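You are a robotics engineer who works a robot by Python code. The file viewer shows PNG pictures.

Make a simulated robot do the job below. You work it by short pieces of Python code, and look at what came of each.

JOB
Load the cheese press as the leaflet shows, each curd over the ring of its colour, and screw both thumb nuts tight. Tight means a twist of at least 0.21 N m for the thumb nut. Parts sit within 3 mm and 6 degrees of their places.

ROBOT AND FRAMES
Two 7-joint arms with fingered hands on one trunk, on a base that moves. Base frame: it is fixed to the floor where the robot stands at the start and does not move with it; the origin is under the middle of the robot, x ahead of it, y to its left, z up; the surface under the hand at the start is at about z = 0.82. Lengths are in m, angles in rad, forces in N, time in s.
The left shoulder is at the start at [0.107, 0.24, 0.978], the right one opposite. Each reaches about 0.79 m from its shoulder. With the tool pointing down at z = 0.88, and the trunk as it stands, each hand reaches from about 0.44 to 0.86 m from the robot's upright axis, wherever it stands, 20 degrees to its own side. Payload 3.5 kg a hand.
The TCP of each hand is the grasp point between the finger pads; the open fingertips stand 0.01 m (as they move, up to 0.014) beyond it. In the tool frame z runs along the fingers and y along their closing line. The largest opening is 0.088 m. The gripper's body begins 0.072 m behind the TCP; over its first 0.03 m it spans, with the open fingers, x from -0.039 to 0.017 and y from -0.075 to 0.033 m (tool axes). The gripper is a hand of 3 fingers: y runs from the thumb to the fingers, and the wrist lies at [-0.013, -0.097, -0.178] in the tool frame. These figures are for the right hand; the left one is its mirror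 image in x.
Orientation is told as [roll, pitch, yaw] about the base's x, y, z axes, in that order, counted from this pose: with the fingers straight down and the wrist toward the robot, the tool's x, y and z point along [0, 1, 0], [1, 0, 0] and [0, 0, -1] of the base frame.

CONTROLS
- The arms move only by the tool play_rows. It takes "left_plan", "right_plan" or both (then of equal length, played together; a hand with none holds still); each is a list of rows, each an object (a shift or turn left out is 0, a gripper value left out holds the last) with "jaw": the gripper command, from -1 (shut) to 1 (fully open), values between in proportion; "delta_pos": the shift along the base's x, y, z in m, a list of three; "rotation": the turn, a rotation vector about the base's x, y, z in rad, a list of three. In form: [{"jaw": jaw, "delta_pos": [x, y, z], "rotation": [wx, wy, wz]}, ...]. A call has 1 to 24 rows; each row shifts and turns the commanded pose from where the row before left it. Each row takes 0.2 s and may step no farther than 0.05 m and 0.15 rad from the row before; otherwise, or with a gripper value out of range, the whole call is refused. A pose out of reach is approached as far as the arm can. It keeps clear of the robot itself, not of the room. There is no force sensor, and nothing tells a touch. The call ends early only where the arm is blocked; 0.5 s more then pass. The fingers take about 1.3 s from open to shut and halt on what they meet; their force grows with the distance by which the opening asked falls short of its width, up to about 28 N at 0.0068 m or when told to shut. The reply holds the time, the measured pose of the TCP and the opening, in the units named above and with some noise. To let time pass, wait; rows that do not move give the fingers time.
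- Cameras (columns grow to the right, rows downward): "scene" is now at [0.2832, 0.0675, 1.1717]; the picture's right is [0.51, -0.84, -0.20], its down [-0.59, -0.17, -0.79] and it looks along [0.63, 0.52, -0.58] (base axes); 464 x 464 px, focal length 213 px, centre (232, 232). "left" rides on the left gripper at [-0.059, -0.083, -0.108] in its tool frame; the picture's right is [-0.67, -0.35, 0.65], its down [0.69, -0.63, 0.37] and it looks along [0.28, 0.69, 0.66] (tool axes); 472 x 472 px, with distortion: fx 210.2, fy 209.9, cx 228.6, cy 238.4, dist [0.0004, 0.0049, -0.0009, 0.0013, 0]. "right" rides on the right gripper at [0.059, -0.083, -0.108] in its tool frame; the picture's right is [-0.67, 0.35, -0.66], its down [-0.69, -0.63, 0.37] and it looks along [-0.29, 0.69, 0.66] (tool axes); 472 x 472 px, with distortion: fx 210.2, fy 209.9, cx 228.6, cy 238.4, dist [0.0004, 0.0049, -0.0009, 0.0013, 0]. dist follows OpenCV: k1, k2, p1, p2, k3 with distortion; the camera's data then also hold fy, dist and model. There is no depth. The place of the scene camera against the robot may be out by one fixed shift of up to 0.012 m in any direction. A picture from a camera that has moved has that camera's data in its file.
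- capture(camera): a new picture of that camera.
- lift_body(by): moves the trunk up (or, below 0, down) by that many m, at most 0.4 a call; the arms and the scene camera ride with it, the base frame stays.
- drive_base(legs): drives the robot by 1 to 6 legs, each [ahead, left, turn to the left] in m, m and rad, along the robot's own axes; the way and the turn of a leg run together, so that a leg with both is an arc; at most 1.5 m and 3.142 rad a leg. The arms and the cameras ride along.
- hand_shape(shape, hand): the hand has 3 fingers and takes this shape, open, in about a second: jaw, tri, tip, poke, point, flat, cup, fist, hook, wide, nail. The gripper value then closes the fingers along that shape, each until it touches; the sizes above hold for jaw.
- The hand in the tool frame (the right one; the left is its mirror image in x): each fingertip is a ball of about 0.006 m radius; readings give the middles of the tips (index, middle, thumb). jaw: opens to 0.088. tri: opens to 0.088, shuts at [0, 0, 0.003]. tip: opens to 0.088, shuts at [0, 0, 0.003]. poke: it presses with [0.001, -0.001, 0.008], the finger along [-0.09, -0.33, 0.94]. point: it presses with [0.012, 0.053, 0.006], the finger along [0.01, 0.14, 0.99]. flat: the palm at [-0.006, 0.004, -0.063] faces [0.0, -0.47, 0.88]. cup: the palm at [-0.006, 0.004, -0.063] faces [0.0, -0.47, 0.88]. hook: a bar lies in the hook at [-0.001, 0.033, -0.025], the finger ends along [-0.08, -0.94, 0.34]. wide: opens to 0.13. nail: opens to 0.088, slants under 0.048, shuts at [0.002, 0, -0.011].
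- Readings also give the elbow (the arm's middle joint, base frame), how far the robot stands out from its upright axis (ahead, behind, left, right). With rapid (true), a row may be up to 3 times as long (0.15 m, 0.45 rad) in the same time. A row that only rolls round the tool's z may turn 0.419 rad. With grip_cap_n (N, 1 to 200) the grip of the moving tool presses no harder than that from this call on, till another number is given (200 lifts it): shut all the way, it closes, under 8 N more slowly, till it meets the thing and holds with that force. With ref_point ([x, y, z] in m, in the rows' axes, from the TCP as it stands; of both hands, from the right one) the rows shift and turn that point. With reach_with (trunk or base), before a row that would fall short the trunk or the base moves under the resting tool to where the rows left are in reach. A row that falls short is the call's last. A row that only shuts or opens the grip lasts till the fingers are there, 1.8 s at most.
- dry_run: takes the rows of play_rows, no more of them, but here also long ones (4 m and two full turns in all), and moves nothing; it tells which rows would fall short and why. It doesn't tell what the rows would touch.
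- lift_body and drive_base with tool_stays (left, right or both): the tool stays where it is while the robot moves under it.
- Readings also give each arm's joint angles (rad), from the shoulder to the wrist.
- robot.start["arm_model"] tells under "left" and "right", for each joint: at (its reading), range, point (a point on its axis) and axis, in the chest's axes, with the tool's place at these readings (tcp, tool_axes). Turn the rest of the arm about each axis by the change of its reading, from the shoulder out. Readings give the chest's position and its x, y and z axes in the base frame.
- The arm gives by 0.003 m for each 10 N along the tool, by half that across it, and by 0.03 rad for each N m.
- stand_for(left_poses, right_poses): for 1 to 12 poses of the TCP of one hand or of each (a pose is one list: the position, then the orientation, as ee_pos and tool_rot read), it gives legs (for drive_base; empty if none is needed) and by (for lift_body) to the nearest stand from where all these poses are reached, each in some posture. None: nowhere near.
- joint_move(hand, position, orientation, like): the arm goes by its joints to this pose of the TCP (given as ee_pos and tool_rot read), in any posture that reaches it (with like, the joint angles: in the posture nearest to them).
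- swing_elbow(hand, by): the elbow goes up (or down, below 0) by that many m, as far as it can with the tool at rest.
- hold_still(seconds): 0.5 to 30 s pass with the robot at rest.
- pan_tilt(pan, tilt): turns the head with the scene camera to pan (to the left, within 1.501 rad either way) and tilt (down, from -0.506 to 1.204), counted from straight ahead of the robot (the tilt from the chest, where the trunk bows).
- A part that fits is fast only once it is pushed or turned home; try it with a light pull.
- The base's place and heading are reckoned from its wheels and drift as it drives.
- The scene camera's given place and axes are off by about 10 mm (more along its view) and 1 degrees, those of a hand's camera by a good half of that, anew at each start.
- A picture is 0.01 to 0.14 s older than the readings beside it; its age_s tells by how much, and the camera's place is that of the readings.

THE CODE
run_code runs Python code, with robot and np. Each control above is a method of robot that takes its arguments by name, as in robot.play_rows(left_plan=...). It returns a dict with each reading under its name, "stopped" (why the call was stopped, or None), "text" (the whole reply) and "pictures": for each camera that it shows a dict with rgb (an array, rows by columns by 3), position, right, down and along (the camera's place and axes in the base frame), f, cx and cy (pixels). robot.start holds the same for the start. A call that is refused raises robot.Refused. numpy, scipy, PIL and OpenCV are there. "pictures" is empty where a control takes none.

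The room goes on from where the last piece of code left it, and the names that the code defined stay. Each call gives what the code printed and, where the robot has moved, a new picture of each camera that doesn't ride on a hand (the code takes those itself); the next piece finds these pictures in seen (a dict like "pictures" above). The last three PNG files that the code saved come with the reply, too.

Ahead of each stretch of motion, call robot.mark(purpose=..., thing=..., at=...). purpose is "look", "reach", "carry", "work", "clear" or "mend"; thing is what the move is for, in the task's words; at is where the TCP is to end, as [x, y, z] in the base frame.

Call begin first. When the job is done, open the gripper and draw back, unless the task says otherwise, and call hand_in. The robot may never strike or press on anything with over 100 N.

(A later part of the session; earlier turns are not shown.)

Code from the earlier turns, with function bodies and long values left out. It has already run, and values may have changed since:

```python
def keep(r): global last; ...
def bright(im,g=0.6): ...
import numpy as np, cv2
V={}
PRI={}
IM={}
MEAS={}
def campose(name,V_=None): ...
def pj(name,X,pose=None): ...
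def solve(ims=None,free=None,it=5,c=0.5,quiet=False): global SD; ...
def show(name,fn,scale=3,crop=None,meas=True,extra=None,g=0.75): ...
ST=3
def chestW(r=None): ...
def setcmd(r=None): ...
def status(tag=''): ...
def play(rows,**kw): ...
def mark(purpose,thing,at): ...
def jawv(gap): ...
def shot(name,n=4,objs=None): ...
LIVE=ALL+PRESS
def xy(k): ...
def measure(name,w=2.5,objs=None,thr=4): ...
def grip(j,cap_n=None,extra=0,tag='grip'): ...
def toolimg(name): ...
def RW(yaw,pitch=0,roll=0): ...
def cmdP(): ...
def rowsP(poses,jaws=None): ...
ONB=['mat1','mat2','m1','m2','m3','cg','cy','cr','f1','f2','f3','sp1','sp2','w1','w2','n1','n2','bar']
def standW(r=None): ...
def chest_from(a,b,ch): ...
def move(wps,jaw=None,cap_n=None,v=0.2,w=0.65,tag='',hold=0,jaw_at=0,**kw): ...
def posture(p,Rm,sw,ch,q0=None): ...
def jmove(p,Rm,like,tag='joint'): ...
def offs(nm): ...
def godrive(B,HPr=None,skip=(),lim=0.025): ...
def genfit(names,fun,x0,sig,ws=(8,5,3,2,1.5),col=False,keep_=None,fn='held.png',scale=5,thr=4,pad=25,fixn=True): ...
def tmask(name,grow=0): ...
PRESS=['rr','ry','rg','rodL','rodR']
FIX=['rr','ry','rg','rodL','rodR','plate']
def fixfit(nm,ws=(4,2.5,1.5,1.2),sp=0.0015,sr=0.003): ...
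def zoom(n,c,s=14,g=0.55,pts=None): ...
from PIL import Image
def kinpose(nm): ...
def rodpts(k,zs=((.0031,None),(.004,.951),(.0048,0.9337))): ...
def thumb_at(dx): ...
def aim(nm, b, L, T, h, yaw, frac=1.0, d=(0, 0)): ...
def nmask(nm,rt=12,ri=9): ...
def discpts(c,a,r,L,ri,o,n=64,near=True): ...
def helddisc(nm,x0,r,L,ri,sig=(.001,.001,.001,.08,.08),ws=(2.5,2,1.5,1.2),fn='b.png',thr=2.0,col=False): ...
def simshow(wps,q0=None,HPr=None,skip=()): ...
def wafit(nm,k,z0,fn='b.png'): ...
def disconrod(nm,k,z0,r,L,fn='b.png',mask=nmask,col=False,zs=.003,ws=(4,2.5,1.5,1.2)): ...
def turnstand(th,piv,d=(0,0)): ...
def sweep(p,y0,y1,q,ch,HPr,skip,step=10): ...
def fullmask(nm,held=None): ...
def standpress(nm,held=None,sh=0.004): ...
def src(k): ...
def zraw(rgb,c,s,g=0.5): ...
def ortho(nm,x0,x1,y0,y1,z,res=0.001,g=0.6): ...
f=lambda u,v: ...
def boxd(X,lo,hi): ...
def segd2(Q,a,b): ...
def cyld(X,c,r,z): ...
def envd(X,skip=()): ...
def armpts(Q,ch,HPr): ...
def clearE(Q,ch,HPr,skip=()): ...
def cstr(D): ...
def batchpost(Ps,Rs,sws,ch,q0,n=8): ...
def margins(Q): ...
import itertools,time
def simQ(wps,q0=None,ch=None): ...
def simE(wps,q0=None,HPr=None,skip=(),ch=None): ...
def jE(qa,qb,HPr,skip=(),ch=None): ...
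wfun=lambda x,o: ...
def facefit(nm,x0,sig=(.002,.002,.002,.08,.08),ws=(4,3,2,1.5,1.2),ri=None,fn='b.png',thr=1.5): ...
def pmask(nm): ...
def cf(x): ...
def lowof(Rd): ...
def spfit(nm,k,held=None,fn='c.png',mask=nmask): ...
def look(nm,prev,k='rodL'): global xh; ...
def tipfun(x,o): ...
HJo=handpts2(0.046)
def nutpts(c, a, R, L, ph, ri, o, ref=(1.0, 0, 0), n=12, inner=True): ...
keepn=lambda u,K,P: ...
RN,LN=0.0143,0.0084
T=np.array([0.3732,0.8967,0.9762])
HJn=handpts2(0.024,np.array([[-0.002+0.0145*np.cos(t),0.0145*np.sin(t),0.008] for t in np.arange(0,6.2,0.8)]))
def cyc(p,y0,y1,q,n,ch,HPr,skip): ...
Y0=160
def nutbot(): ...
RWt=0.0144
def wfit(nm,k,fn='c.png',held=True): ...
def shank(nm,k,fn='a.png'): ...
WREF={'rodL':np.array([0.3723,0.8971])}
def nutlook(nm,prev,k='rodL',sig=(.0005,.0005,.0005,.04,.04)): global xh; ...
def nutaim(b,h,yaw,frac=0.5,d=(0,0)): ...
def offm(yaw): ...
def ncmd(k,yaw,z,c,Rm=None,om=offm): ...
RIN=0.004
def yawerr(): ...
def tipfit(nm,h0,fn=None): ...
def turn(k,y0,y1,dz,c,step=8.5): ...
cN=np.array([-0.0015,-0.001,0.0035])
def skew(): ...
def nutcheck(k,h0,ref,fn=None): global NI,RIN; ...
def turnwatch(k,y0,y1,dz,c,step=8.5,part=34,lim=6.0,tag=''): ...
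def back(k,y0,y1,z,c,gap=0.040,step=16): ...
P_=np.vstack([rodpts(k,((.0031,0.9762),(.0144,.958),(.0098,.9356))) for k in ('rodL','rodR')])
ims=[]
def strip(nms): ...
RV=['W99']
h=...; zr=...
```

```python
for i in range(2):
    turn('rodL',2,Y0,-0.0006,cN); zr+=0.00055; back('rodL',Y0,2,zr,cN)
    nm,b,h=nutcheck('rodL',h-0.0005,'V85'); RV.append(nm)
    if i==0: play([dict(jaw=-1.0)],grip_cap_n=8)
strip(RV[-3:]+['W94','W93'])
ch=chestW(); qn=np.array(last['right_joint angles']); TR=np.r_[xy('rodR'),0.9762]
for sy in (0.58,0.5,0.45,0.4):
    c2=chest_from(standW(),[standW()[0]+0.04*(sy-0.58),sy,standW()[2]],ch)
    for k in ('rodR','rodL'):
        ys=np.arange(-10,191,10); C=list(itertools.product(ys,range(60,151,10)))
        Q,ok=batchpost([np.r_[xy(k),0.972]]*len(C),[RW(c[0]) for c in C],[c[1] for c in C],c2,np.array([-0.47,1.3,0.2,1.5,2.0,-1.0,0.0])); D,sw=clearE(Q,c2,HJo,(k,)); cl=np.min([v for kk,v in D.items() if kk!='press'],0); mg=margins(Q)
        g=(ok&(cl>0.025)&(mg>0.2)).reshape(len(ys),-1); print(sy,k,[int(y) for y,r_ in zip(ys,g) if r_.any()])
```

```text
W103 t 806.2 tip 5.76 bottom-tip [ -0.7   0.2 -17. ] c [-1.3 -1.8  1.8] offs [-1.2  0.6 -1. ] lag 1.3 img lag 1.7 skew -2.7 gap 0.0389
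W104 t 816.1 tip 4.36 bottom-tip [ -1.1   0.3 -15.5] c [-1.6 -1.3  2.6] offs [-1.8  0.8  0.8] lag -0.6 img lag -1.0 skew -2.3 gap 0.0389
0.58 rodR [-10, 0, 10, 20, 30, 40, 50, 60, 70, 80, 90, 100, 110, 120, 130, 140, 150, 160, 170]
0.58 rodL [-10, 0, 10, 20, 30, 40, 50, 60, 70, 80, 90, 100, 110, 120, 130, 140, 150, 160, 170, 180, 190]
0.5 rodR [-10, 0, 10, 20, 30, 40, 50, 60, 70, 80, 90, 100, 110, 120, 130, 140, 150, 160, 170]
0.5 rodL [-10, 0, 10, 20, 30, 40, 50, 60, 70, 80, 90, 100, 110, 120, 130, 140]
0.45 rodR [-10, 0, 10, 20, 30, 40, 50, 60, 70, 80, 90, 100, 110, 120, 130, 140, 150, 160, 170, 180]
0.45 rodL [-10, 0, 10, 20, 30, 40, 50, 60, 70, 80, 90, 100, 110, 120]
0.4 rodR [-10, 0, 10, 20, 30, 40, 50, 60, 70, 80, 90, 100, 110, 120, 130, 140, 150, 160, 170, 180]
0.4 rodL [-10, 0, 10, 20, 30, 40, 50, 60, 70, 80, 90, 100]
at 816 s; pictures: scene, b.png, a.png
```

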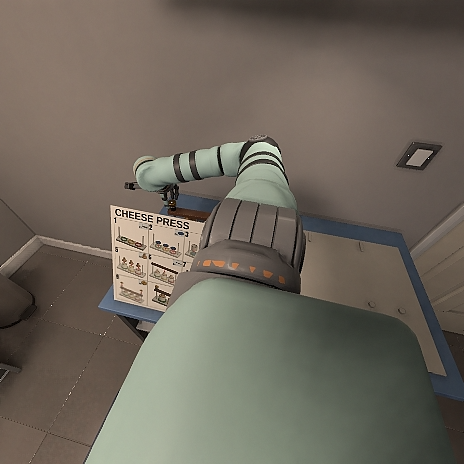

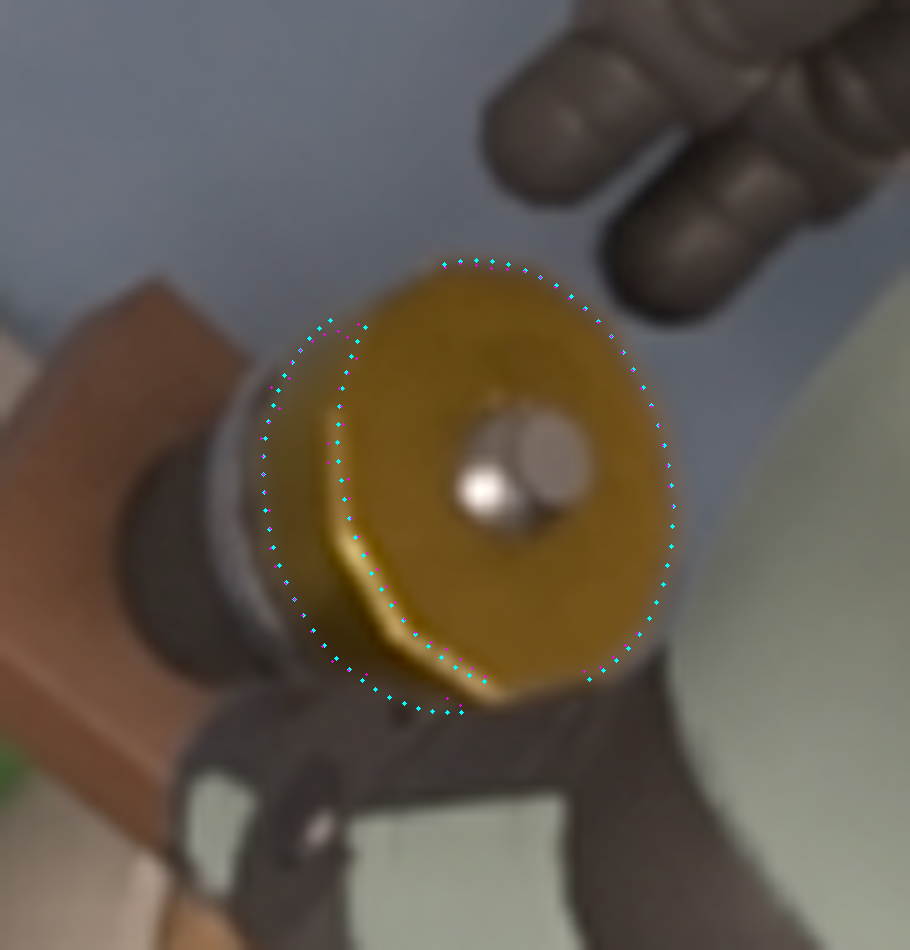

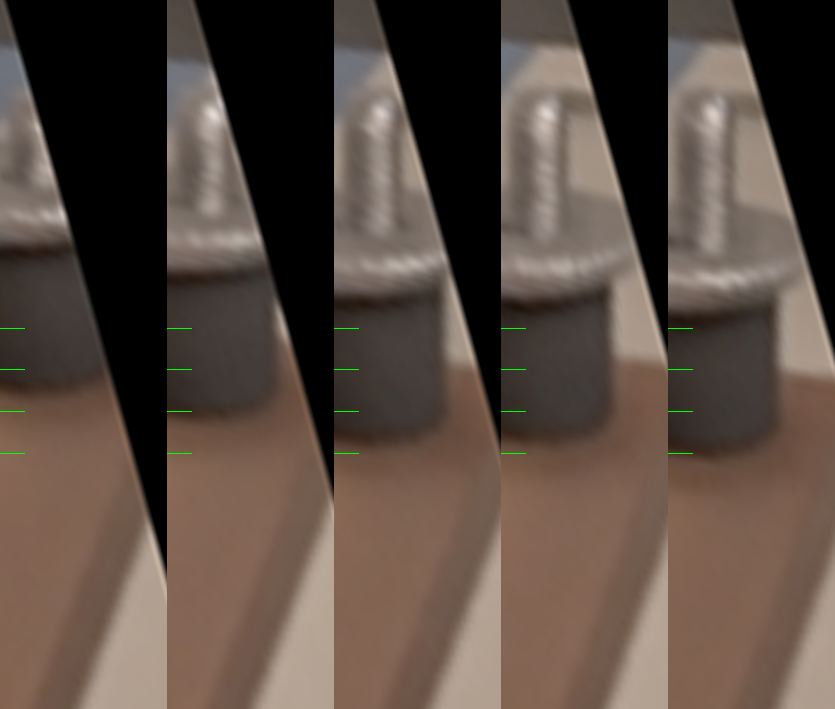

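```python
play([dict(jaw=-1.0)],grip_cap_n=8); turn('rodL',2,122,-0.0004,cN); mark('clear','thumb nut',[0.385,0.85,1.06]); play([dict(jaw=float(jawv(0.046)))]); setcmd(); status('open')
ch=chestW(); qn=np.array(last['right_joint angles'])
for y0,sw in ((160,100),(160,115),(150,130)):
    q,ok=posture(TR+[0,0,0.0],RW(y0),sw,ch,np.array([-0.85,0.45,1.51,1.77,2.12,-1.93,-0.16])); print(y0,sw,ok,q.round(2))
    cyc(TR+[0,0,-0.004],y0,10,q,4,ch,HJn,('rodR',))
```

```text
open t 822.2 tcp [0.368  0.8973 0.9705] yaw 121.9 err mm [0. 0. 0.] mrad [0. 0. 0.] gap 0.0452 q [-0.15  1.36 -0.    1.23  2.4  -1.22 -0.9 ] sw 88 clr 0.090 
160 100 True [-0.78  1.03  0.75  1.33  2.63 -2.19 -1.27]
  0 160>10 leaf 0.011 press 0.026 mg 0.25 sw 99>127 [-0.72  0.36  0.95  2.19  0.94 -1.67  1.21]
  0 10>160 leaf 0.016 press 0.026 mg 0.25 sw 125>101 [-0.75  1.    0.77  1.32  2.61 -2.24 -1.25]
  3 160>10 leaf 0.011 press 0.026 mg 0.25 sw 102>127 [-0.72  0.36  0.95  2.19  0.94 -1.67  1.21]
  3 10>160 leaf 0.016 press 0.026 mg 0.25 sw 125>101 [-0.75  1.    0.77  1.32  2.61 -2.24 -1.25]
160 115 True [-0.64  0.92  0.88  1.33  2.64 -2.49 -1.04]
  0 160>10 leaf -0.024 press 0.026 mg 0.25 sw 113>148 [-0.45  0.2   1.15  2.19  0.91 -1.85  0.97]
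  0 10>160 leaf -0.019 press 0.026 mg 0.25 sw 147>109 [-0.67  0.94  0.84  1.33  2.61 -2.4  -1.12]
  3 160>10 leaf -0.006 press 0.026 mg 0.27 sw 108>137 [-0.6   0.28  1.04  2.19  0.93 -1.76  1.1 ]
  3 10>160 leaf -0.001 press 0.026 mg 0.25 sw 136>106 [-0.71  0.97  0.8   1.32  2.61 -2.32 -1.18]
150 130 True [-0.53  0.79  1.05  1.37  2.66 -2.71 -0.71]
  0 150>10 leaf -0.048 gus 0.029 press 0.026 mg 0.25 sw 127>172 [-0.09  0.09  1.45  2.2   0.82 -1.99  0.65]
  0 10>150 leaf -0.047 gus 0.034 press 0.026 mg 0.25 sw 171>126 [-0.55  0.8   1.02  1.36  2.6  -2.61 -0.8 ]
  3 150>10 leaf -0.047 gus 0.037 press 0.026 mg 0.29 sw 126>169 [-0.15  0.1   1.4   2.2   0.84 -1.97  0.7 ]
  3 10>150 leaf -0.046 gus 0.042 press 0.026 mg 0.27 sw 168>125 [-0.56  0.8   1.01  1.36  2.59 -2.59 -0.82]
at 822 s; pictures: scene
```

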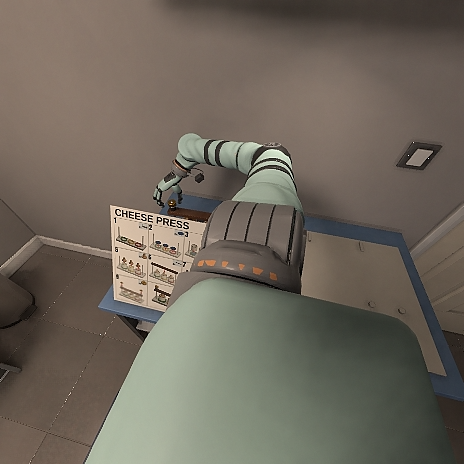

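```python
a=standW(); print(a)
for sy in (0.46,0.42,0.38):
    B=np.array([a[0]+0.04*(sy-a[1]),sy,a[2]]); c2=chest_from(a,B,ch); print('== stand',sy)
    for y0,sw in ((160,100),):
        q,ok=posture(TR+[0,0,0.0],RW(y0),sw,c2,np.array([-0.3,1.1,0.3,1.1,2.6,-2.0,-1.2])); print(y0,sw,ok,q.round(2))
        cyc(TR+[0,0,-0.004],y0,2,q,3,c2,HJn,('rodR',))
    q,ok=posture(T+[0,0,-0.004],RW(90),80,c2,np.array([-0.15,1.36,0,1.23,2.4,-1.22,-0.9])); print('left',ok,q.round(2)); cyc(T+[0,0,-0.004],90,2,q,1,c2,HJn,('rodL',))
    C=list(itertools.product(range(-15,121,15),range(75,181,15)))
    Q,ok=batchpost([np.r_[xy('n1'),0.8415]]*len(C),[RW(c[0]) for c in C],[c[1] for c in C],c2,np.array([-0.6,1.2,0.05,1.5,0.95,-0.8,1.4])); D,sw=clearE(Q,c2,HJo,('table','n1')); cl=np.min(list(D.values()),0); mg=margins(Q)
    sc=np.where(ok,np.minimum(cl,mg*0.12),-1)
    for i in np.argsort(-sc)[:3]: print('   n1',C[i],round(sc[i],3),cstr({k_:v[i] for k_,v in D.items()}),'mg %.2f'%mg[i],Q[i].round(2))
```

```text
[-0.2486  0.58   87.6776]
== stand 0.46
160 100 True [-0.45  1.21  0.45  1.19  2.6  -2.05 -1.23]
  0 160>2 leaf 0.033 press 0.026 mg 0.25 sw 99>115 [-0.59  0.82  0.57  2.06  0.99 -1.9   1.93]
  0 2>160 leaf 0.033 press 0.026 mg 0.25 sw 113>97 [-0.45  1.22  0.43  1.19  2.6  -2.03 -1.25]
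  2 160>2 leaf 0.033 press 0.026 mg 0.25 sw 98>114 [-0.59  0.82  0.57  2.06  0.99 -1.9   1.93]
  2 2>160 leaf 0.033 press 0.026 mg 0.25 sw 113>97 [-0.45  1.22  0.43  1.19  2.6  -2.03 -1.25]
left True [ 0.44  1.41 -0.7   1.12  2.07 -0.75 -0.27]
  0 90>2 leaf 0.029 press 0.026 mg 0.76 sw 77>82 [ 0.75  1.3  -0.97  1.24  1.32 -1.59  2.24]
  0 2>90 leaf 0.029 press 0.026 mg 0.76 sw 81>77 [ 0.46  1.43 -0.74  1.12  2.1  -0.73 -0.28]
   n1 (120, 135) 0.072  mg 0.60 [-0.56  0.27  1.06  1.6   1.94 -2.02 -1.  ]
   n1 (105, 135) 0.068  mg 0.57 [-0.58  0.19  1.08  1.68  1.83 -1.83 -0.9 ]
   n1 (120, 150) 0.065  mg 0.55 [-0.39  0.19  1.26  1.61  1.93 -2.32 -0.9 ]
== stand 0.42
160 100 True [-0.29  1.26  0.31  1.11  2.6  -2.03 -1.22]
  0 160>2 leaf 0.033 press 0.026 mg 0.27 sw 99>105 [-0.54  1.03  0.42  1.98  1.06 -1.86  2.09]
  0 2>160 leaf 0.033 press 0.026 mg 0.25 sw 104>97 [-0.29  1.27  0.27  1.1   2.61 -1.99 -1.25]
  2 160>2 leaf 0.033 press 0.026 mg 0.25 sw 96>103 [-0.56  1.05  0.41  1.98  1.07 -1.85  2.11]
  2 2>160 leaf 0.033 press 0.026 mg 0.25 sw 103>97 [-0.29  1.27  0.27  1.1   2.61 -1.99 -1.25]
left True [ 0.68  1.32 -0.91  0.9   2.17 -0.78 -0.35]
  0 90>2 leaf 0.029 press 0.026 mg 0.74 sw 77>72 [ 1.02  1.2  -1.33  1.    1.43 -1.44  2.15]
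  0 2>90 leaf 0.029 press 0.026 mg 0.66 sw 72>77 [ 0.7   1.33 -0.95  0.9   2.2  -0.77 -0.37]
   n1 (120, 135) 0.075  mg 0.62 [-0.53  0.32  0.97  1.62  1.9  -1.93 -0.95]
   n1 (120, 150) 0.075  mg 0.62 [-0.37  0.22  1.16  1.62  1.87 -2.21 -0.87]
   n1 (105, 135) 0.071  mg 0.59 [-0.56  0.24  0.98  1.7   1.77 -1.73 -0.84]
== stand 0.38
160 100 True [-0.09  1.29  0.13  0.99  2.6  -2.01 -1.23]
  0 160>2 leaf 0.033 press 0.026 mg 0.25 sw 98>89 [-0.47  1.3   0.19  1.88  1.16 -1.73  2.26]
  0 2>160 leaf 0.033 press 0.026 mg 0.25 sw 89>97 [-0.08  1.29  0.1   0.98  2.61 -1.99 -1.25]
  2 160>2 leaf 0.033 press 0.026 mg 0.25 sw 97>89 [-0.47  1.31  0.19  1.88  1.16 -1.72  2.26]
  2 2>160 leaf 0.033 press 0.026 mg 0.25 sw 89>97 [-0.08  1.29  0.1   0.98  2.61 -1.99 -1.25]
left True [ 0.9   1.15 -1.1   0.56  2.35 -0.87 -0.51]
  0 90>2 leaf 0.029 press 0.026 mg 0.55 sw 77>52 [ 1.24  1.   -1.82  0.63  1.74 -1.22  1.96]
  0 2>90 leaf 0.029 press 0.026 mg 0.49 sw 52>78 [ 0.91  1.15 -1.12  0.56  2.37 -0.86 -0.52]
   n1 (120, 150) 0.079  mg 0.67 [-0.34  0.27  1.07  1.62  1.81 -2.1  -0.85]
   n1 (120, 135) 0.079  mg 0.66 [-0.49  0.37  0.88  1.61  1.85 -1.83 -0.91]
   n1 (105, 135) 0.074  mg 0.62 [-0.53  0.3   0.89  1.7   1.72 -1.64 -0.78]
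at 822 s; pictures: none, as the robot has not moved
```

```python
p0,R0_=cmdP(); wps=[(p0+[0,0,0.035],R0_,0.1),(np.array([0.385,0.84,1.06]),RW(120))]
q1=simE([w_[:2] for w_ in wps],None,HJo,('rodL',))
B=np.array([a[0]+(0.42-a[1])/np.tan(np.radians(a[2])),0.42,a[2]])
for f in (0.25,0.5,0.75,1): print(cstr(clearE(q1,chest_from(a,a+(B-a)*f,ch),HJo)[0]))
move(wps,v=0.16,tag='up'); mark('reach','thumb nut',np.r_[xy('n1'),0.8415])
godrive(B,HJo); status('backed'); print(standW(),ST)
shot('X1',objs=PRESS); fullmask('X1')
P_=np.vstack([rodpts(k,((.0031,0.9762),(.0144,.958),(.0098,.9356))) for k in ('rodL','rodR')])
show('X1','a.png',scale=3,crop=(0,130,330,471),extra=P_)
```

```text
[0.368 0.897 1.006] press 0.037 | mg 0.42 sw 86 [-0.2   1.44  0.05  1.28  2.44 -1.23 -0.84]
[0.385 0.84  1.06 ] press 0.067 | mg 0.30 sw 82 [-0.67  1.49  0.49  1.38  2.57 -1.29 -0.82]




up t 824.6 tcp [0.3853 0.8406 1.0622] yaw 120.3 err mm [0.3 0.6 2.2] mrad [-3. -5. -5.] gap 0.0463 q [-0.64  1.46  0.5   1.37  2.54 -1.32 -0.81] sw 85 clr 0.138 
drive [-0.16  0.    0.  ] [0.138 0.08 ]
robot [-0.2533  0.4146] 87.8 
drove t 826.6 tcp [0.3797 0.6759 1.0617] yaw 120.2 err mm [-0.1  0.   1.7] mrad [-4. -5. -1.] gap 0.0463 q [-0.64  1.46  0.5   1.37  2.54 -1.32 -0.81] sw 85 clr 0.172 
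backed t 826.6 tcp [0.3797 0.6759 1.0617] yaw 120.2 err mm [0. 0. 0.] mrad [0. 0. 0.] gap 0.0463 q [-0.64  1.46  0.5   1.37  2.54 -1.32 -0.81] sw 85 clr 0.172 
[-0.2533  0.4146 87.7922] 19
at 827 s; pictures: scene, a.png
```

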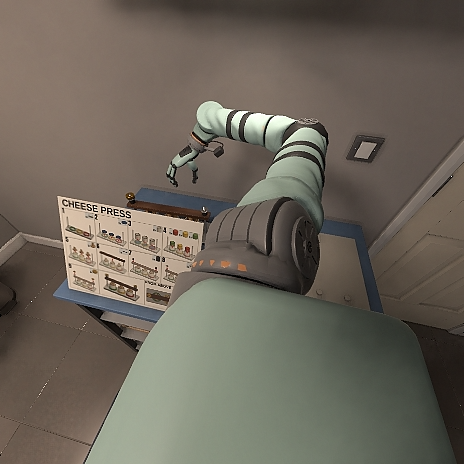

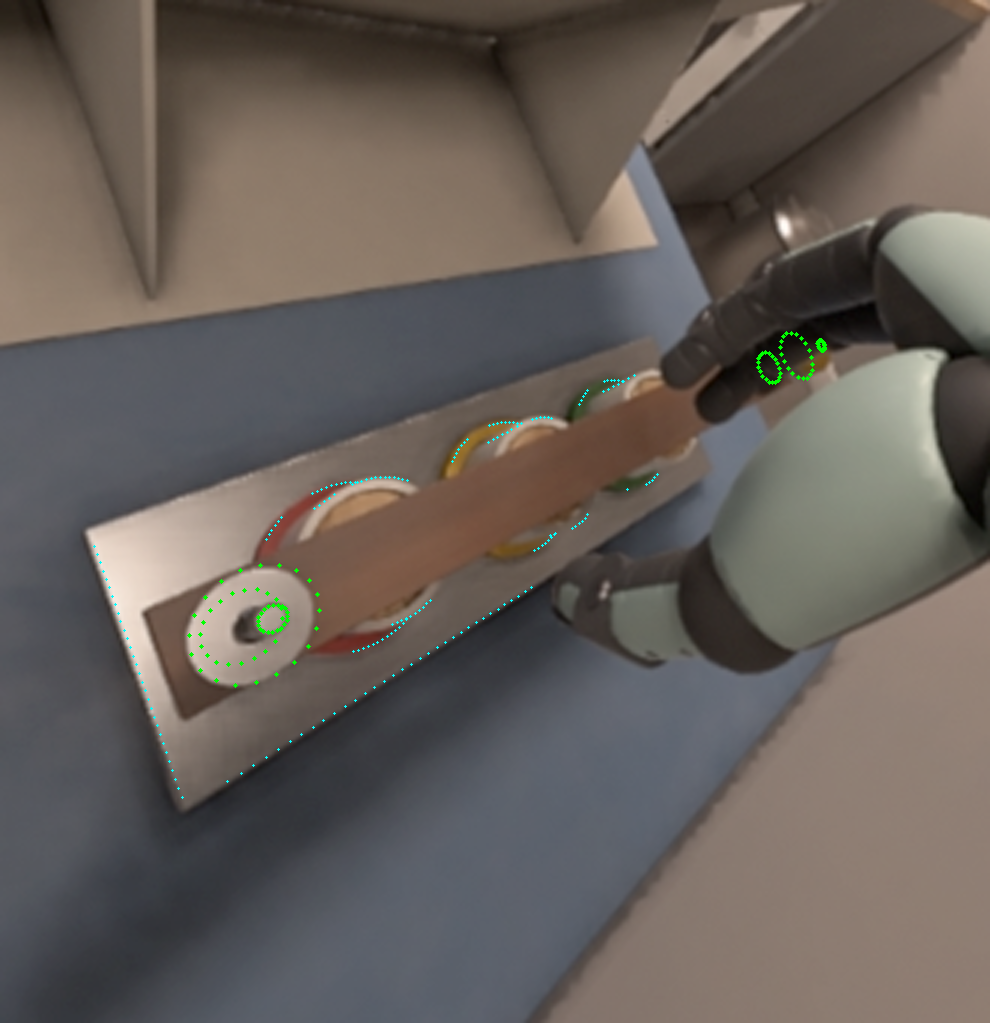

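```python
nm='X1'; PRI[f'st{ST}_2']=(V[f'st{ST}_2'],0.003)
for w in (3,2,1.5,1.5):
    fullmask(nm); MEAS[nm]=[]; measure(nm,w,objs=FIX); solve(ims=[nm],free=lambda a_:a_.startswith('i'+nm+'_') or a_.startswith(f'st{ST}_'),it=3,c=max(.4,w/4),quiet=w!=1.5)
print(standW()); IM[nm]['mask']=None
xwR=genfit([nm],lambda x,o:discpts(np.r_[x[:2],x[2]-0.0015],[0,0,1.],RWt,0.003,None,o,near=False),[*xy('rodR'),0.958],[.002,.002,.002],ws=(2.5,1.5,1.2),fn='c.png',thr=2,pad=14)
ch=chestW(); qn=np.array(last['right_joint angles']); YN=110; wm=np.array([0.35,0.50,1.04]); Pn=np.r_[xy('n1'),0.88]
qm,ok=posture(wm,RW(YN),120,ch,qn); qb,ok2=posture(Pn,RW(YN),132,ch,qm); D1=jE(qn,qm,HJo); D2=jE(qm,qb,HJo,('n1',)); jE(qn,qb,HJo,('n1',)); simE([(np.r_[xy('n1'),0.8415],RW(YN))],qb,HJo,('n1','table'))
assert ok and ok2 and min(v.min() for v in D1.values())>0.025 and min(v.min() for v in D2.values())>0.025
jmove(wm,RW(YN),qm); jmove(Pn,RW(YN),qb)
shot('X2',objs=ONB); fullmask('X2'); fixfit('X2'); tmask('X2'); print(offs('X2'))
x=genfit(['X2'],lambda x,o:discpts(np.r_[x[:2],x[2]-LN/2],[0,0,1.],RN,LN,RIN,o,near=False),[*xy('n1'),0.8426],[.003,.003,.0006],ws=(4,3,2,1.5,1.2),fn='a.png',thr=2,col=True,pad=14)
```

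```text
{'X1': (132, 0.3)}
{'X1': (132, 0.31)}
[-0.2537  0.4171 87.6358]
fit [0.3781 0.6167 0.9545] sd [0.0001 0.0002 0.0017] n 60 res 0.19
joint rodR 0.063 dev 0.016 zmin 1.040 dq 0.71 mg 0.32 sw 119 [-0.78  0.75  1.08  1.78  2.26 -1.84 -0.46]
joint table 0.040 dev 0.015 zmin 0.880 dq 0.44 mg 0.38 sw 130 [-0.61  0.31  0.97  1.77  1.89 -1.82 -0.77]
joint press 0.021 rodR 0.018 table 0.040 dev 0.013 zmin 0.880 dq 1.15 mg 0.32 sw 130 [-0.61  0.31  0.97  1.77  1.89 -1.82 -0.77]
[0.288 0.474 0.842]  | mg 0.56 sw 134 [-0.54  0.27  0.97  1.66  1.81 -1.79 -0.89]
joint t 828.2 tcp [0.3497 0.4993 1.0406] yaw 109.9 err mm [-0.3 -0.7  0.6] mrad [1. 0. 2.] gap 0.0463 q [-0.75  0.73  1.1   1.78  2.26 -1.9  -0.44] sw 121 clr 0.159 
joint t 829.8 tcp [0.2868 0.4734 0.8804] yaw 110.0 err mm [-1.1 -0.1  0.4] mrad [-3.  2. -1.] gap 0.0463 q [-0.63  0.32  0.96  1.76  1.9  -1.79 -0.79] sw 128 clr 0.144 
{'X2': (13, 0.06)}
(array([-0.0009, -0.0006,  0.0008]), array([ 0.0053,  0.0037, -0.0019]))
fit [0.2856 0.4746 0.8426] sd [0.0002 0.0004 0.0005] n 127 res 0.15
at 830 s; pictures: scene, c.png, a.png
```

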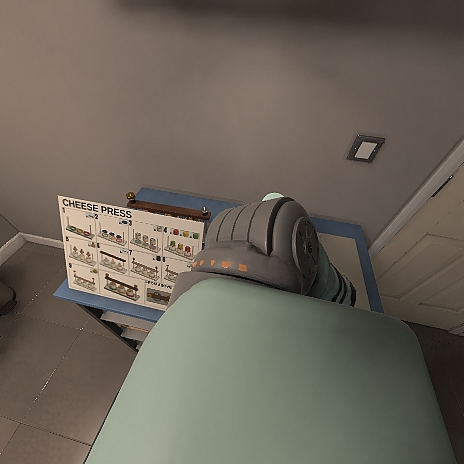

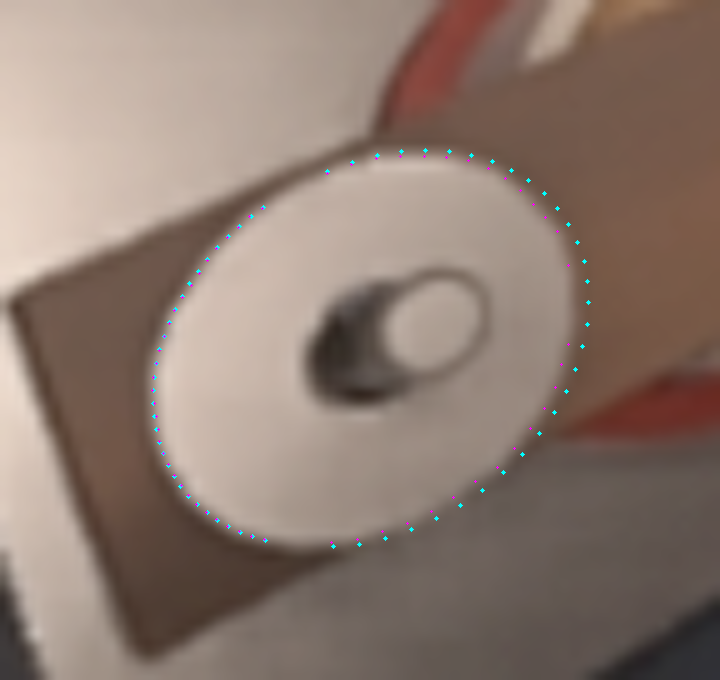

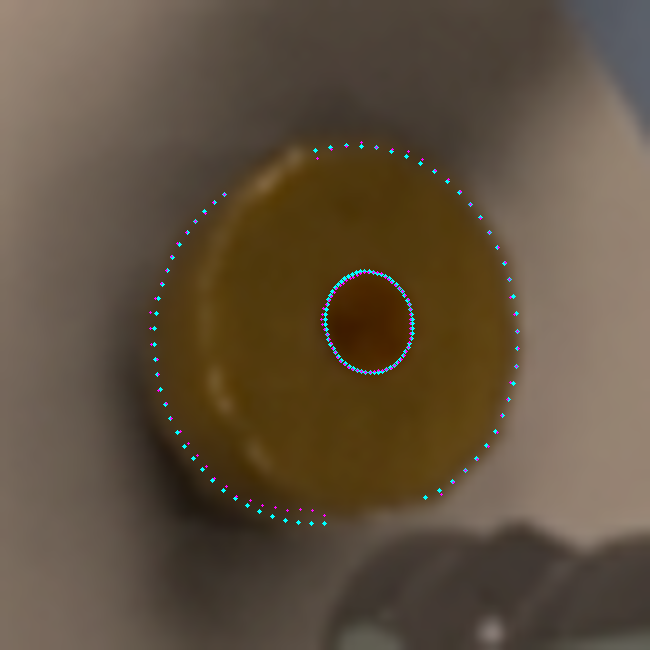

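```python
pt,Rt=toolimg('X2'); c=(np.r_[x[:2],x[2]-LN/2]-pt)@Rt; p0,R0_=cmdP(); d=R0_@(c-[-0.0017,-0.001,0.003]); print(c)
play(rowsP([(p0+d*f,R0_) for f in ([.6,.6,.25],[1,1,.55],[1,1,.8],[1,1,.94],[1,1,1])],[jawv(0.040)]*5),grip_cap_n=10); status('round')
shot('X3',objs=ONB); tmask('X3')
xh=helddisc('X3',np.array([-0.0017,-0.001,0.003,0,0]),RN,LN,RIN,sig=(.002,.002,.0015,.01,.01),ws=(4,2.5,1.5,1.2),col=True)
```

```text
[0.0007 0.0017 0.0425]
round t 831.2 tcp [0.284  0.4746 0.8406] yaw 110.0 err mm [-0.7 -0.7  0.1] mrad [-3.  2. -1.] gap 0.0399 q [-0.57  0.28  0.94  1.66  1.82 -1.75 -0.9 ] sw 131 clr 0.157 
fit [-0.0013 -0.0013  0.0029 -0.0015 -0.    ] sd [0.0004 0.0005 0.0008 0.0094 0.0095] n 138 res 0.15
  tool mm [-1.3 -1.3  2.9] tilt [-0.1 -0. ]
at 831 s; pictures: scene, b.png
```

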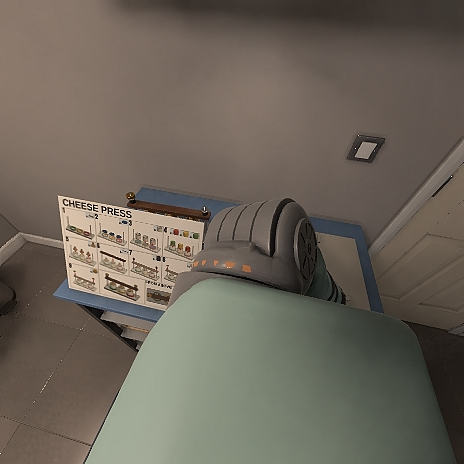

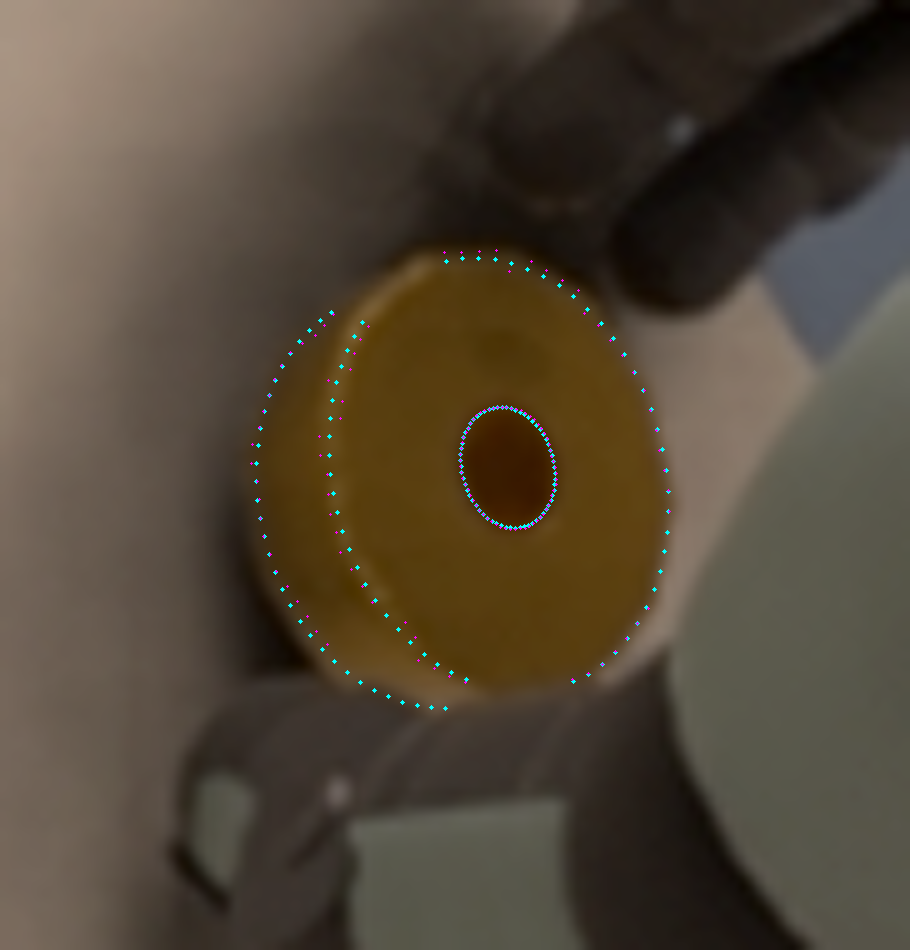

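```python
TL=T.copy()
IM['X1']['mask']=None; xt=genfit(['X1'],tipfun,[*xy('rodR'),0.9762,0.0031],[.002,.002,.0003,.0005],ws=(2,1.5,1.2),fn='c.png',thr=1.5,pad=8); print(xy('rodR'))
T=np.r_[xy('rodR'),0.9762]; ONB.remove('n1'); LIVE.remove('n1')
grip(-1,10,extra=1); p0,R0_=cmdP(); mark('carry','thumb nut',T)
wl=[(p0+[0,0,0.012],R0_,0.05),(p0+[0.012,0.004,0.05],R0_)]; q1=simE([w_[:2] for w_ in wl],None,HJn,('table',))
wm=np.array([0.355,0.53,1.04]); qm,ok=posture(wm,RW(145),104,ch,q1); D=jE(q1,qm,HJn,('table',)); assert ok and min(v.min() for v in D.values())>0.025
Rp=RW(Y0); pp=T+[0,0,0.016]-Rp@nutbot()-np.r_[offm(Y0),0]
simE([(pp+[0,0,0.022],Rp),(pp,Rp),(pp-[0,0,0.03],Rp)],qm,HJn,('rodR',))
move(wl,v=0.12,tag='lifted'); assert last['right_finger_gap']>0.018
jmove(wm,RW(145),qm); move([(pp+[0,0,0.022],Rp),(pp,Rp,0.06)],v=0.15,w=0.7,hold=1)
b=nutlook('X4',None,'rodR',sig=(.001,.001,.001,.06,.06)); WREF['rodR']=xy('rodR').copy(); wfit('X4','rodR'); shank('X4','rodR')
```

```text
fit [0.3776 0.6161 0.9762 0.0028] sd [0.0001 0.0001 0.0003 0.0001] n 40 res 0.09
[0.3776 0.6158]
grip t 832.7 tcp [0.2841 0.4744 0.8405] yaw 110.0 err mm [-0.6 -0.9 -0. ] mrad [-3.  2. -1.] gap 0.0232 q [-0.57  0.28  0.94  1.66  1.82 -1.75 -0.9 ] sw 131 clr 0.157 
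   tips [[0.0052, 0.0164, 0.0031], [-0.0092, 0.0185, 0.0036], [0.0002, -0.018, 0.0024]]
[0.285 0.475 0.853]  | mg 0.57 sw 130 [-0.59  0.29  0.94  1.7   1.83 -1.75 -0.86]
[0.297 0.479 0.891]  | mg 0.53 sw 128 [-0.63  0.37  0.95  1.76  1.91 -1.78 -0.75]
joint  dev 0.013 zmin 0.891 dq 0.72 mg 0.26 sw 103 [-0.78  1.09  0.84  1.52  2.6  -1.99 -0.92]
[0.375 0.614 1.026]  | mg 0.23 sw 119 [-0.22  1.14  0.6   1.19  2.63 -2.42 -0.83]
[0.375 0.614 1.004] press 0.058 | mg 0.27 sw 122 [-0.19  1.09  0.59  1.17  2.56 -2.43 -0.87]
[0.375 0.614 0.974] press 0.028 | mg 0.34 sw 125 [-0.14  1.03  0.59  1.12  2.46 -2.43 -0.93]
lifted t 833.9 tcp [0.2981 0.4811 0.8909] yaw 110.2 err mm [1.4 1.8 0.4] mrad [-3.  2. -3.] gap 0.0217 q [-0.62  0.37  0.96  1.74  1.92 -1.79 -0.76] sw 128 clr 0.144 
joint t 836.1 tcp [0.3552 0.5302 1.0404] yaw 145.0 err mm [0.2 0.2 0.4] mrad [ 2.  3. -1.] gap 0.0219 q [-0.79  1.09  0.84  1.51  2.62 -1.99 -0.94] sw 102 clr 0.161 
 t 838.3 tcp [0.3723 0.6145 1.0045] yaw 160.0 err mm [-2.5  0.5  0.9] mrad [-3.  2. -0.] gap 0.0214 q [-0.33  1.25  0.42  1.18  2.63 -2.11 -1.11] sw 102 clr 0.159 
{'X4': (173, 0.17)}
fit [-0.0017 -0.0001  0.0019 -0.0126 -0.0191] sd [0.0004 0.0005 0.0007 0.0273 0.0288] n 110 res 0.21
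  tool mm [-1.7 -0.1  1.9] tilt [-0.7 -1.1]
bottom - tip [-3.1  0.2 17.7] [ 0.008 -0.02   1.   ] offs [-1.   0.3  0.6] [[0.0049, 0.0166, 0.0035], [-0.0087, 0.0166, 0.0036], [0.0006, -0.0178, 0.0037]]
fit [0.377  0.6178 0.9579] sd [0.0002 0.0003 0.0006] n 60 res 0.51
  washer off [-0.7  2.  -0.1]
fit [0.0004 0.0039] sd [0.0001 0.0001] n 22 res 0.12
  shank side offset [0.4 0.2] r 0.0039
at 838 s; pictures: scene, b.png, c.png, a.png
```

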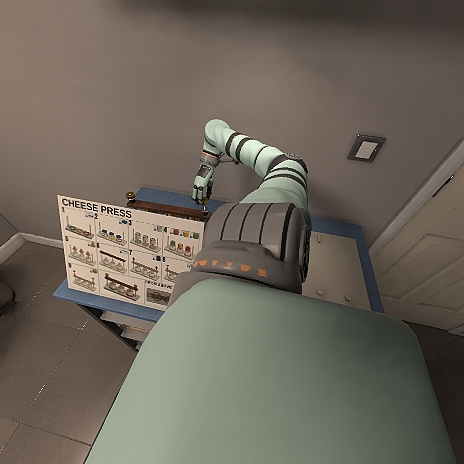

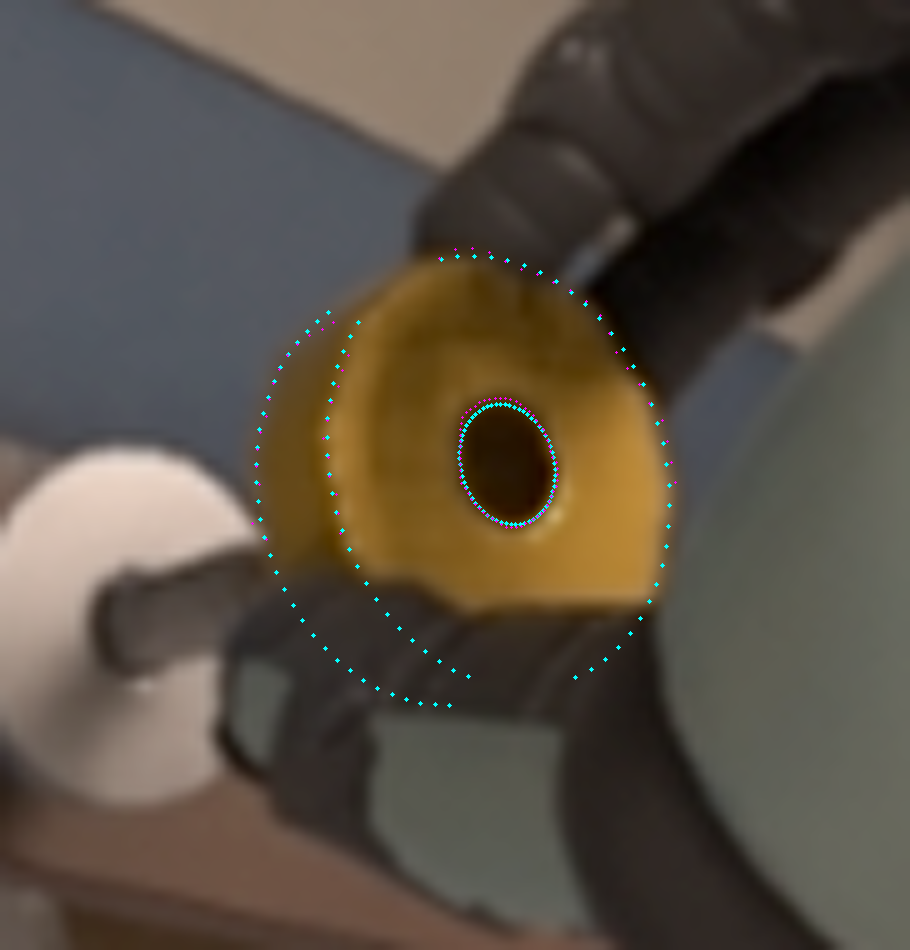

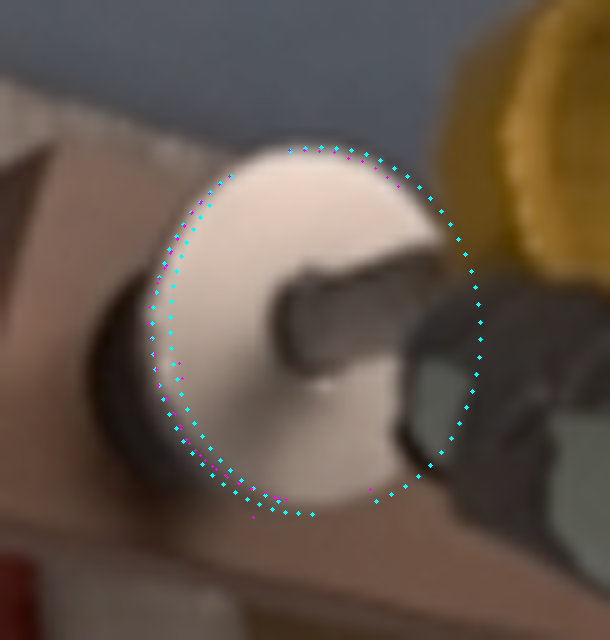

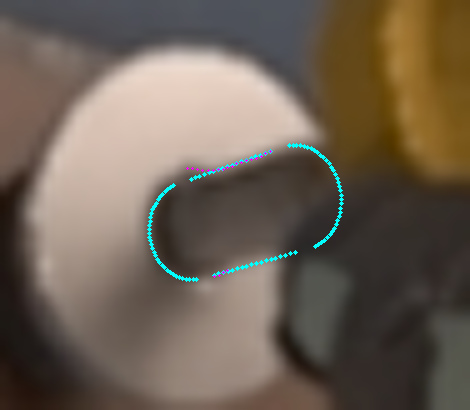

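```python
T=np.array([0.3777,0.6160,0.9762])
p1,R1=nutaim(b,0.003,Y0,d=(-0.0006,0))
play(rowsP([(p1+[0,0,0.011],R1),(p1+[0,0,0.006],R1),(p1+[0,0,0.002],R1),(p1,R1)])); status('hover')
b=nutlook('X5','X4','rodR'); Image.fromarray(zoom('X5',(170,255,255,335),11,0.6,pts=rodpts('rodR',((.0144,.958),(.004,.958),(.0098,.9356))))).save('a.png')
```

```text
hover t 839.5 tcp [0.3763 0.6138 0.988 ] yaw 160.1 err mm [-1.1 -0.3 -1. ] mrad [-5. -1. -2.] gap 0.0213 q [-0.29  1.23  0.38  1.13  2.6  -2.11 -1.14] sw 103 clr 0.150 
{'X5': (178, 0.14)}
fit [-0.002  -0.0002  0.0017 -0.0136 -0.0185] sd [0.0002 0.0003 0.0004 0.0234 0.0256] n 111 res 0.16
  tool mm [-2.  -0.2  1.7] tilt [-0.8 -1.1]
bottom - tip [0.3 0.2 1.8] [ 0.009 -0.011  1.   ] offs [-0.2  0.2 -0.7] [[0.0049, 0.0166, 0.0035], [-0.0087, 0.0166, 0.0036], [-0.0012, -0.0182, 0.0026]]
at 840 s; pictures: scene, b.png, a.png
```

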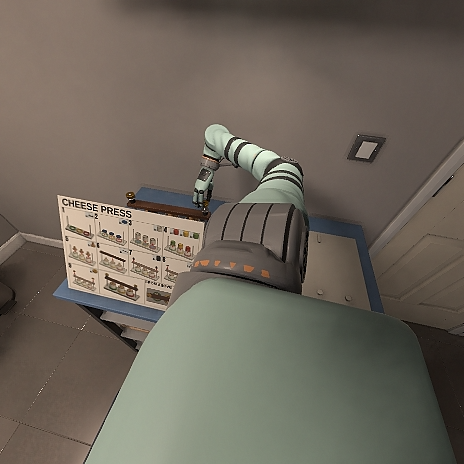

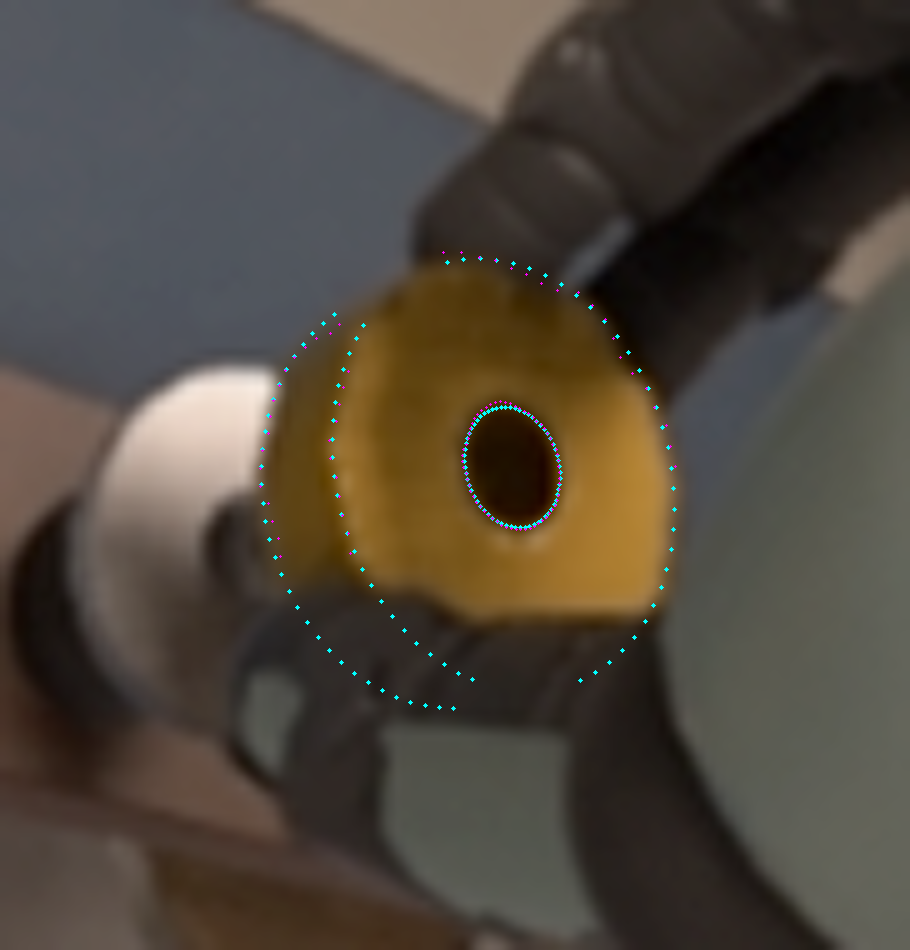

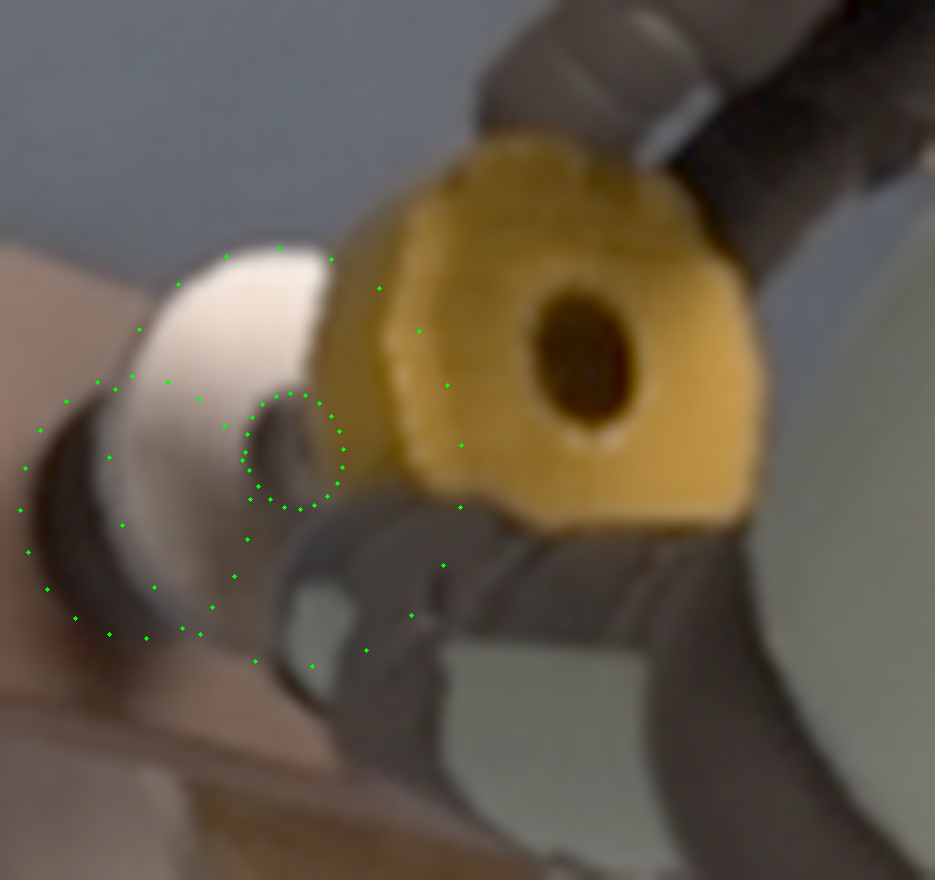

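```python
prev='X5'; XI=6
for i,st_ in enumerate((2.5,2,3,3,2.5,1.5,1.2,1.2)):
    p0,R0_=cmdP(); dd=np.clip(-((b-T)[:2]-[-0.0002,0])*0.5,-0.0004,0.0004)
    play(rowsP([(p0+[*dd,-st_*f*1e-3],R0_) for f in (0.5,1)])); status('on')
    nm=f'X{XI}'; XI+=1; b0=b; RIN=0.004 if (b-T)[2]>-0.005 else None; b=nutlook(nm,prev,'rodR',sig=(.0005,.0005,.0008,.04,.04)); RIN=0.004; prev=nm
    if offs(nm)[0][2]>0.0019 or (b0-b)[2]<st_*0.3e-3 or abs(xh[2]-0.0018)>0.001: break
```

```text
on t 840.2 tcp [0.3767 0.6123 0.9868] yaw 160.1 err mm [-0.5 -1.7  0.3] mrad [-5. -1. -2.] gap 0.0213 q [-0.28  1.23  0.38  1.12  2.59 -2.11 -1.15] sw 103 clr 0.148 
{'X6': (172, 0.15)}
fit [-0.0022 -0.0001  0.0017 -0.0077 -0.0178] sd [0.0003 0.0003 0.0004 0.0218 0.0233] n 112 res 0.16
  tool mm [-2.2 -0.1  1.7] tilt [-0.4 -1. ]
bottom - tip [ 0.7  0.1 -0.1] [ 0.004 -0.009  1.   ] offs [ 0.4  0.1 -0.2] [[0.0049, 0.0166, 0.0035], [-0.0087, 0.0166, 0.0036], [-0.0012, -0.0182, 0.0026]]
on t 841.1 tcp [0.376  0.6136 0.9847] yaw 160.1 err mm [-0.8 -0.3  0.2] mrad [-5. -1. -2.] gap 0.0213 q [-0.28  1.23  0.37  1.12  2.59 -2.11 -1.15] sw 103 clr 0.147 
{'X7': (176, 0.16)}
fit [-0.0022 -0.0001  0.0018 -0.0002 -0.0128] sd [0.0003 0.0003 0.0004 0.0221 0.0233] n 113 res 0.14
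  tool mm [-2.2 -0.1  1.8] tilt [-0.  -0.7]
bottom - tip [ 0.6  0.2 -2.3] [-0.002 -0.002  1.   ] offs [ 0.6  0.3 -0.3] [[0.0049, 0.0166, 0.0035], [-0.0087, 0.0166, 0.0036], [-0.0012, -0.0182, 0.0026]]
on t 841.8 tcp [0.3761 0.6123 0.9834] yaw 160.1 err mm [-0.3 -1.5  1.9] mrad [-3. -1. -2.] gap 0.0214 q [-0.28  1.22  0.37  1.12  2.58 -2.11 -1.15] sw 103 clr 0.146 
{'X8': (171, 0.13)}
fit [-0.002  -0.0002  0.002  -0.0061 -0.0236] sd [0.0003 0.0003 0.0004 0.0237 0.024 ] n 110 res 0.21
  tool mm [-2.  -0.2  2. ] tilt [-0.4 -1.4]
bottom - tip [ 0.4  0.1 -4.2] [ 0.002 -0.013  1.   ] offs [0.9 0.5 1.1] [[0.0049, 0.0166, 0.0035], [-0.0087, 0.0166, 0.0036], [0.0002, -0.0181, 0.0037]]
on t 842.6 tcp [0.3768 0.615  0.9789] yaw 160.1 err mm [0.7 1.3 0.4] mrad [-5.  1. -2.] gap 0.0214 q [-0.26  1.22  0.36  1.11  2.57 -2.11 -1.16] sw 104 clr 0.144 
{'X9': (176, 0.17)}
fit [-0.0019 -0.0002  0.0022 -0.0075 -0.0281] sd [0.0003 0.0003 0.0005 0.0234 0.0246] n 111 res 0.25
  tool mm [-1.9 -0.2  2.2] tilt [-0.4 -1.6]
bottom - tip [ 0.1  1.1 -7.7] [ 0.001 -0.017  1.   ] offs [0.9 1.5 0.8] [[0.0049, 0.0166, 0.0035], [-0.0087, 0.0166, 0.0036], [0.0002, -0.0181, 0.0037]]
on t 843.5 tcp [0.3763 0.6121 0.9754] yaw 160.1 err mm [ 0.4 -1.2 -0.6] mrad [-5. -1. -2.] gap 0.0219 q [-0.27  1.21  0.37  1.11  2.56 -2.1  -1.16] sw 104 clr 0.144 
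{'X10': (182, 0.15)}
fit [-0.0026 -0.0004  0.002  -0.0144 -0.0367] sd [0.0003 0.0004 0.0005 0.0247 0.0236] n 48 res 0.46
  tool mm [-2.6 -0.4  2. ] tilt [-0.8 -2.1]
bottom - tip [ -0.3   0.8 -11.9] [ 0.004 -0.029  1.   ] offs [ 0.2  1.  -1.1] [[0.0049, 0.0156, 0.0034], [-0.0087, 0.0166, 0.0036], [-0.001, -0.0189, 0.0025]]
on t 844.2 tcp [0.3762 0.6119 0.9752] yaw 160.1 err mm [ 0.2 -1.   0.7] mrad [-5. -1. -2.] gap 0.0219 q [-0.27  1.2   0.37  1.11  2.56 -2.1  -1.17] sw 104 clr 0.143 
{'X11': (177, 0.16)}
fit [-0.0031 -0.0006  0.0019 -0.0256 -0.0327] sd [0.0002 0.0004 0.0005 0.0231 0.0218] n 44 res 0.28
  tool mm [-3.1 -0.6  1.9] tilt [-1.5 -1.9]
bottom - tip [ -0.1   1.  -11.7] [ 0.015 -0.029  0.999] offs [0.2 1.1 0.5] [[0.0049, 0.0156, 0.0034], [-0.0087, 0.0166, 0.0036], [-0.001, -0.0189, 0.0025]]
at 844 s; pictures: scene, b.png
```

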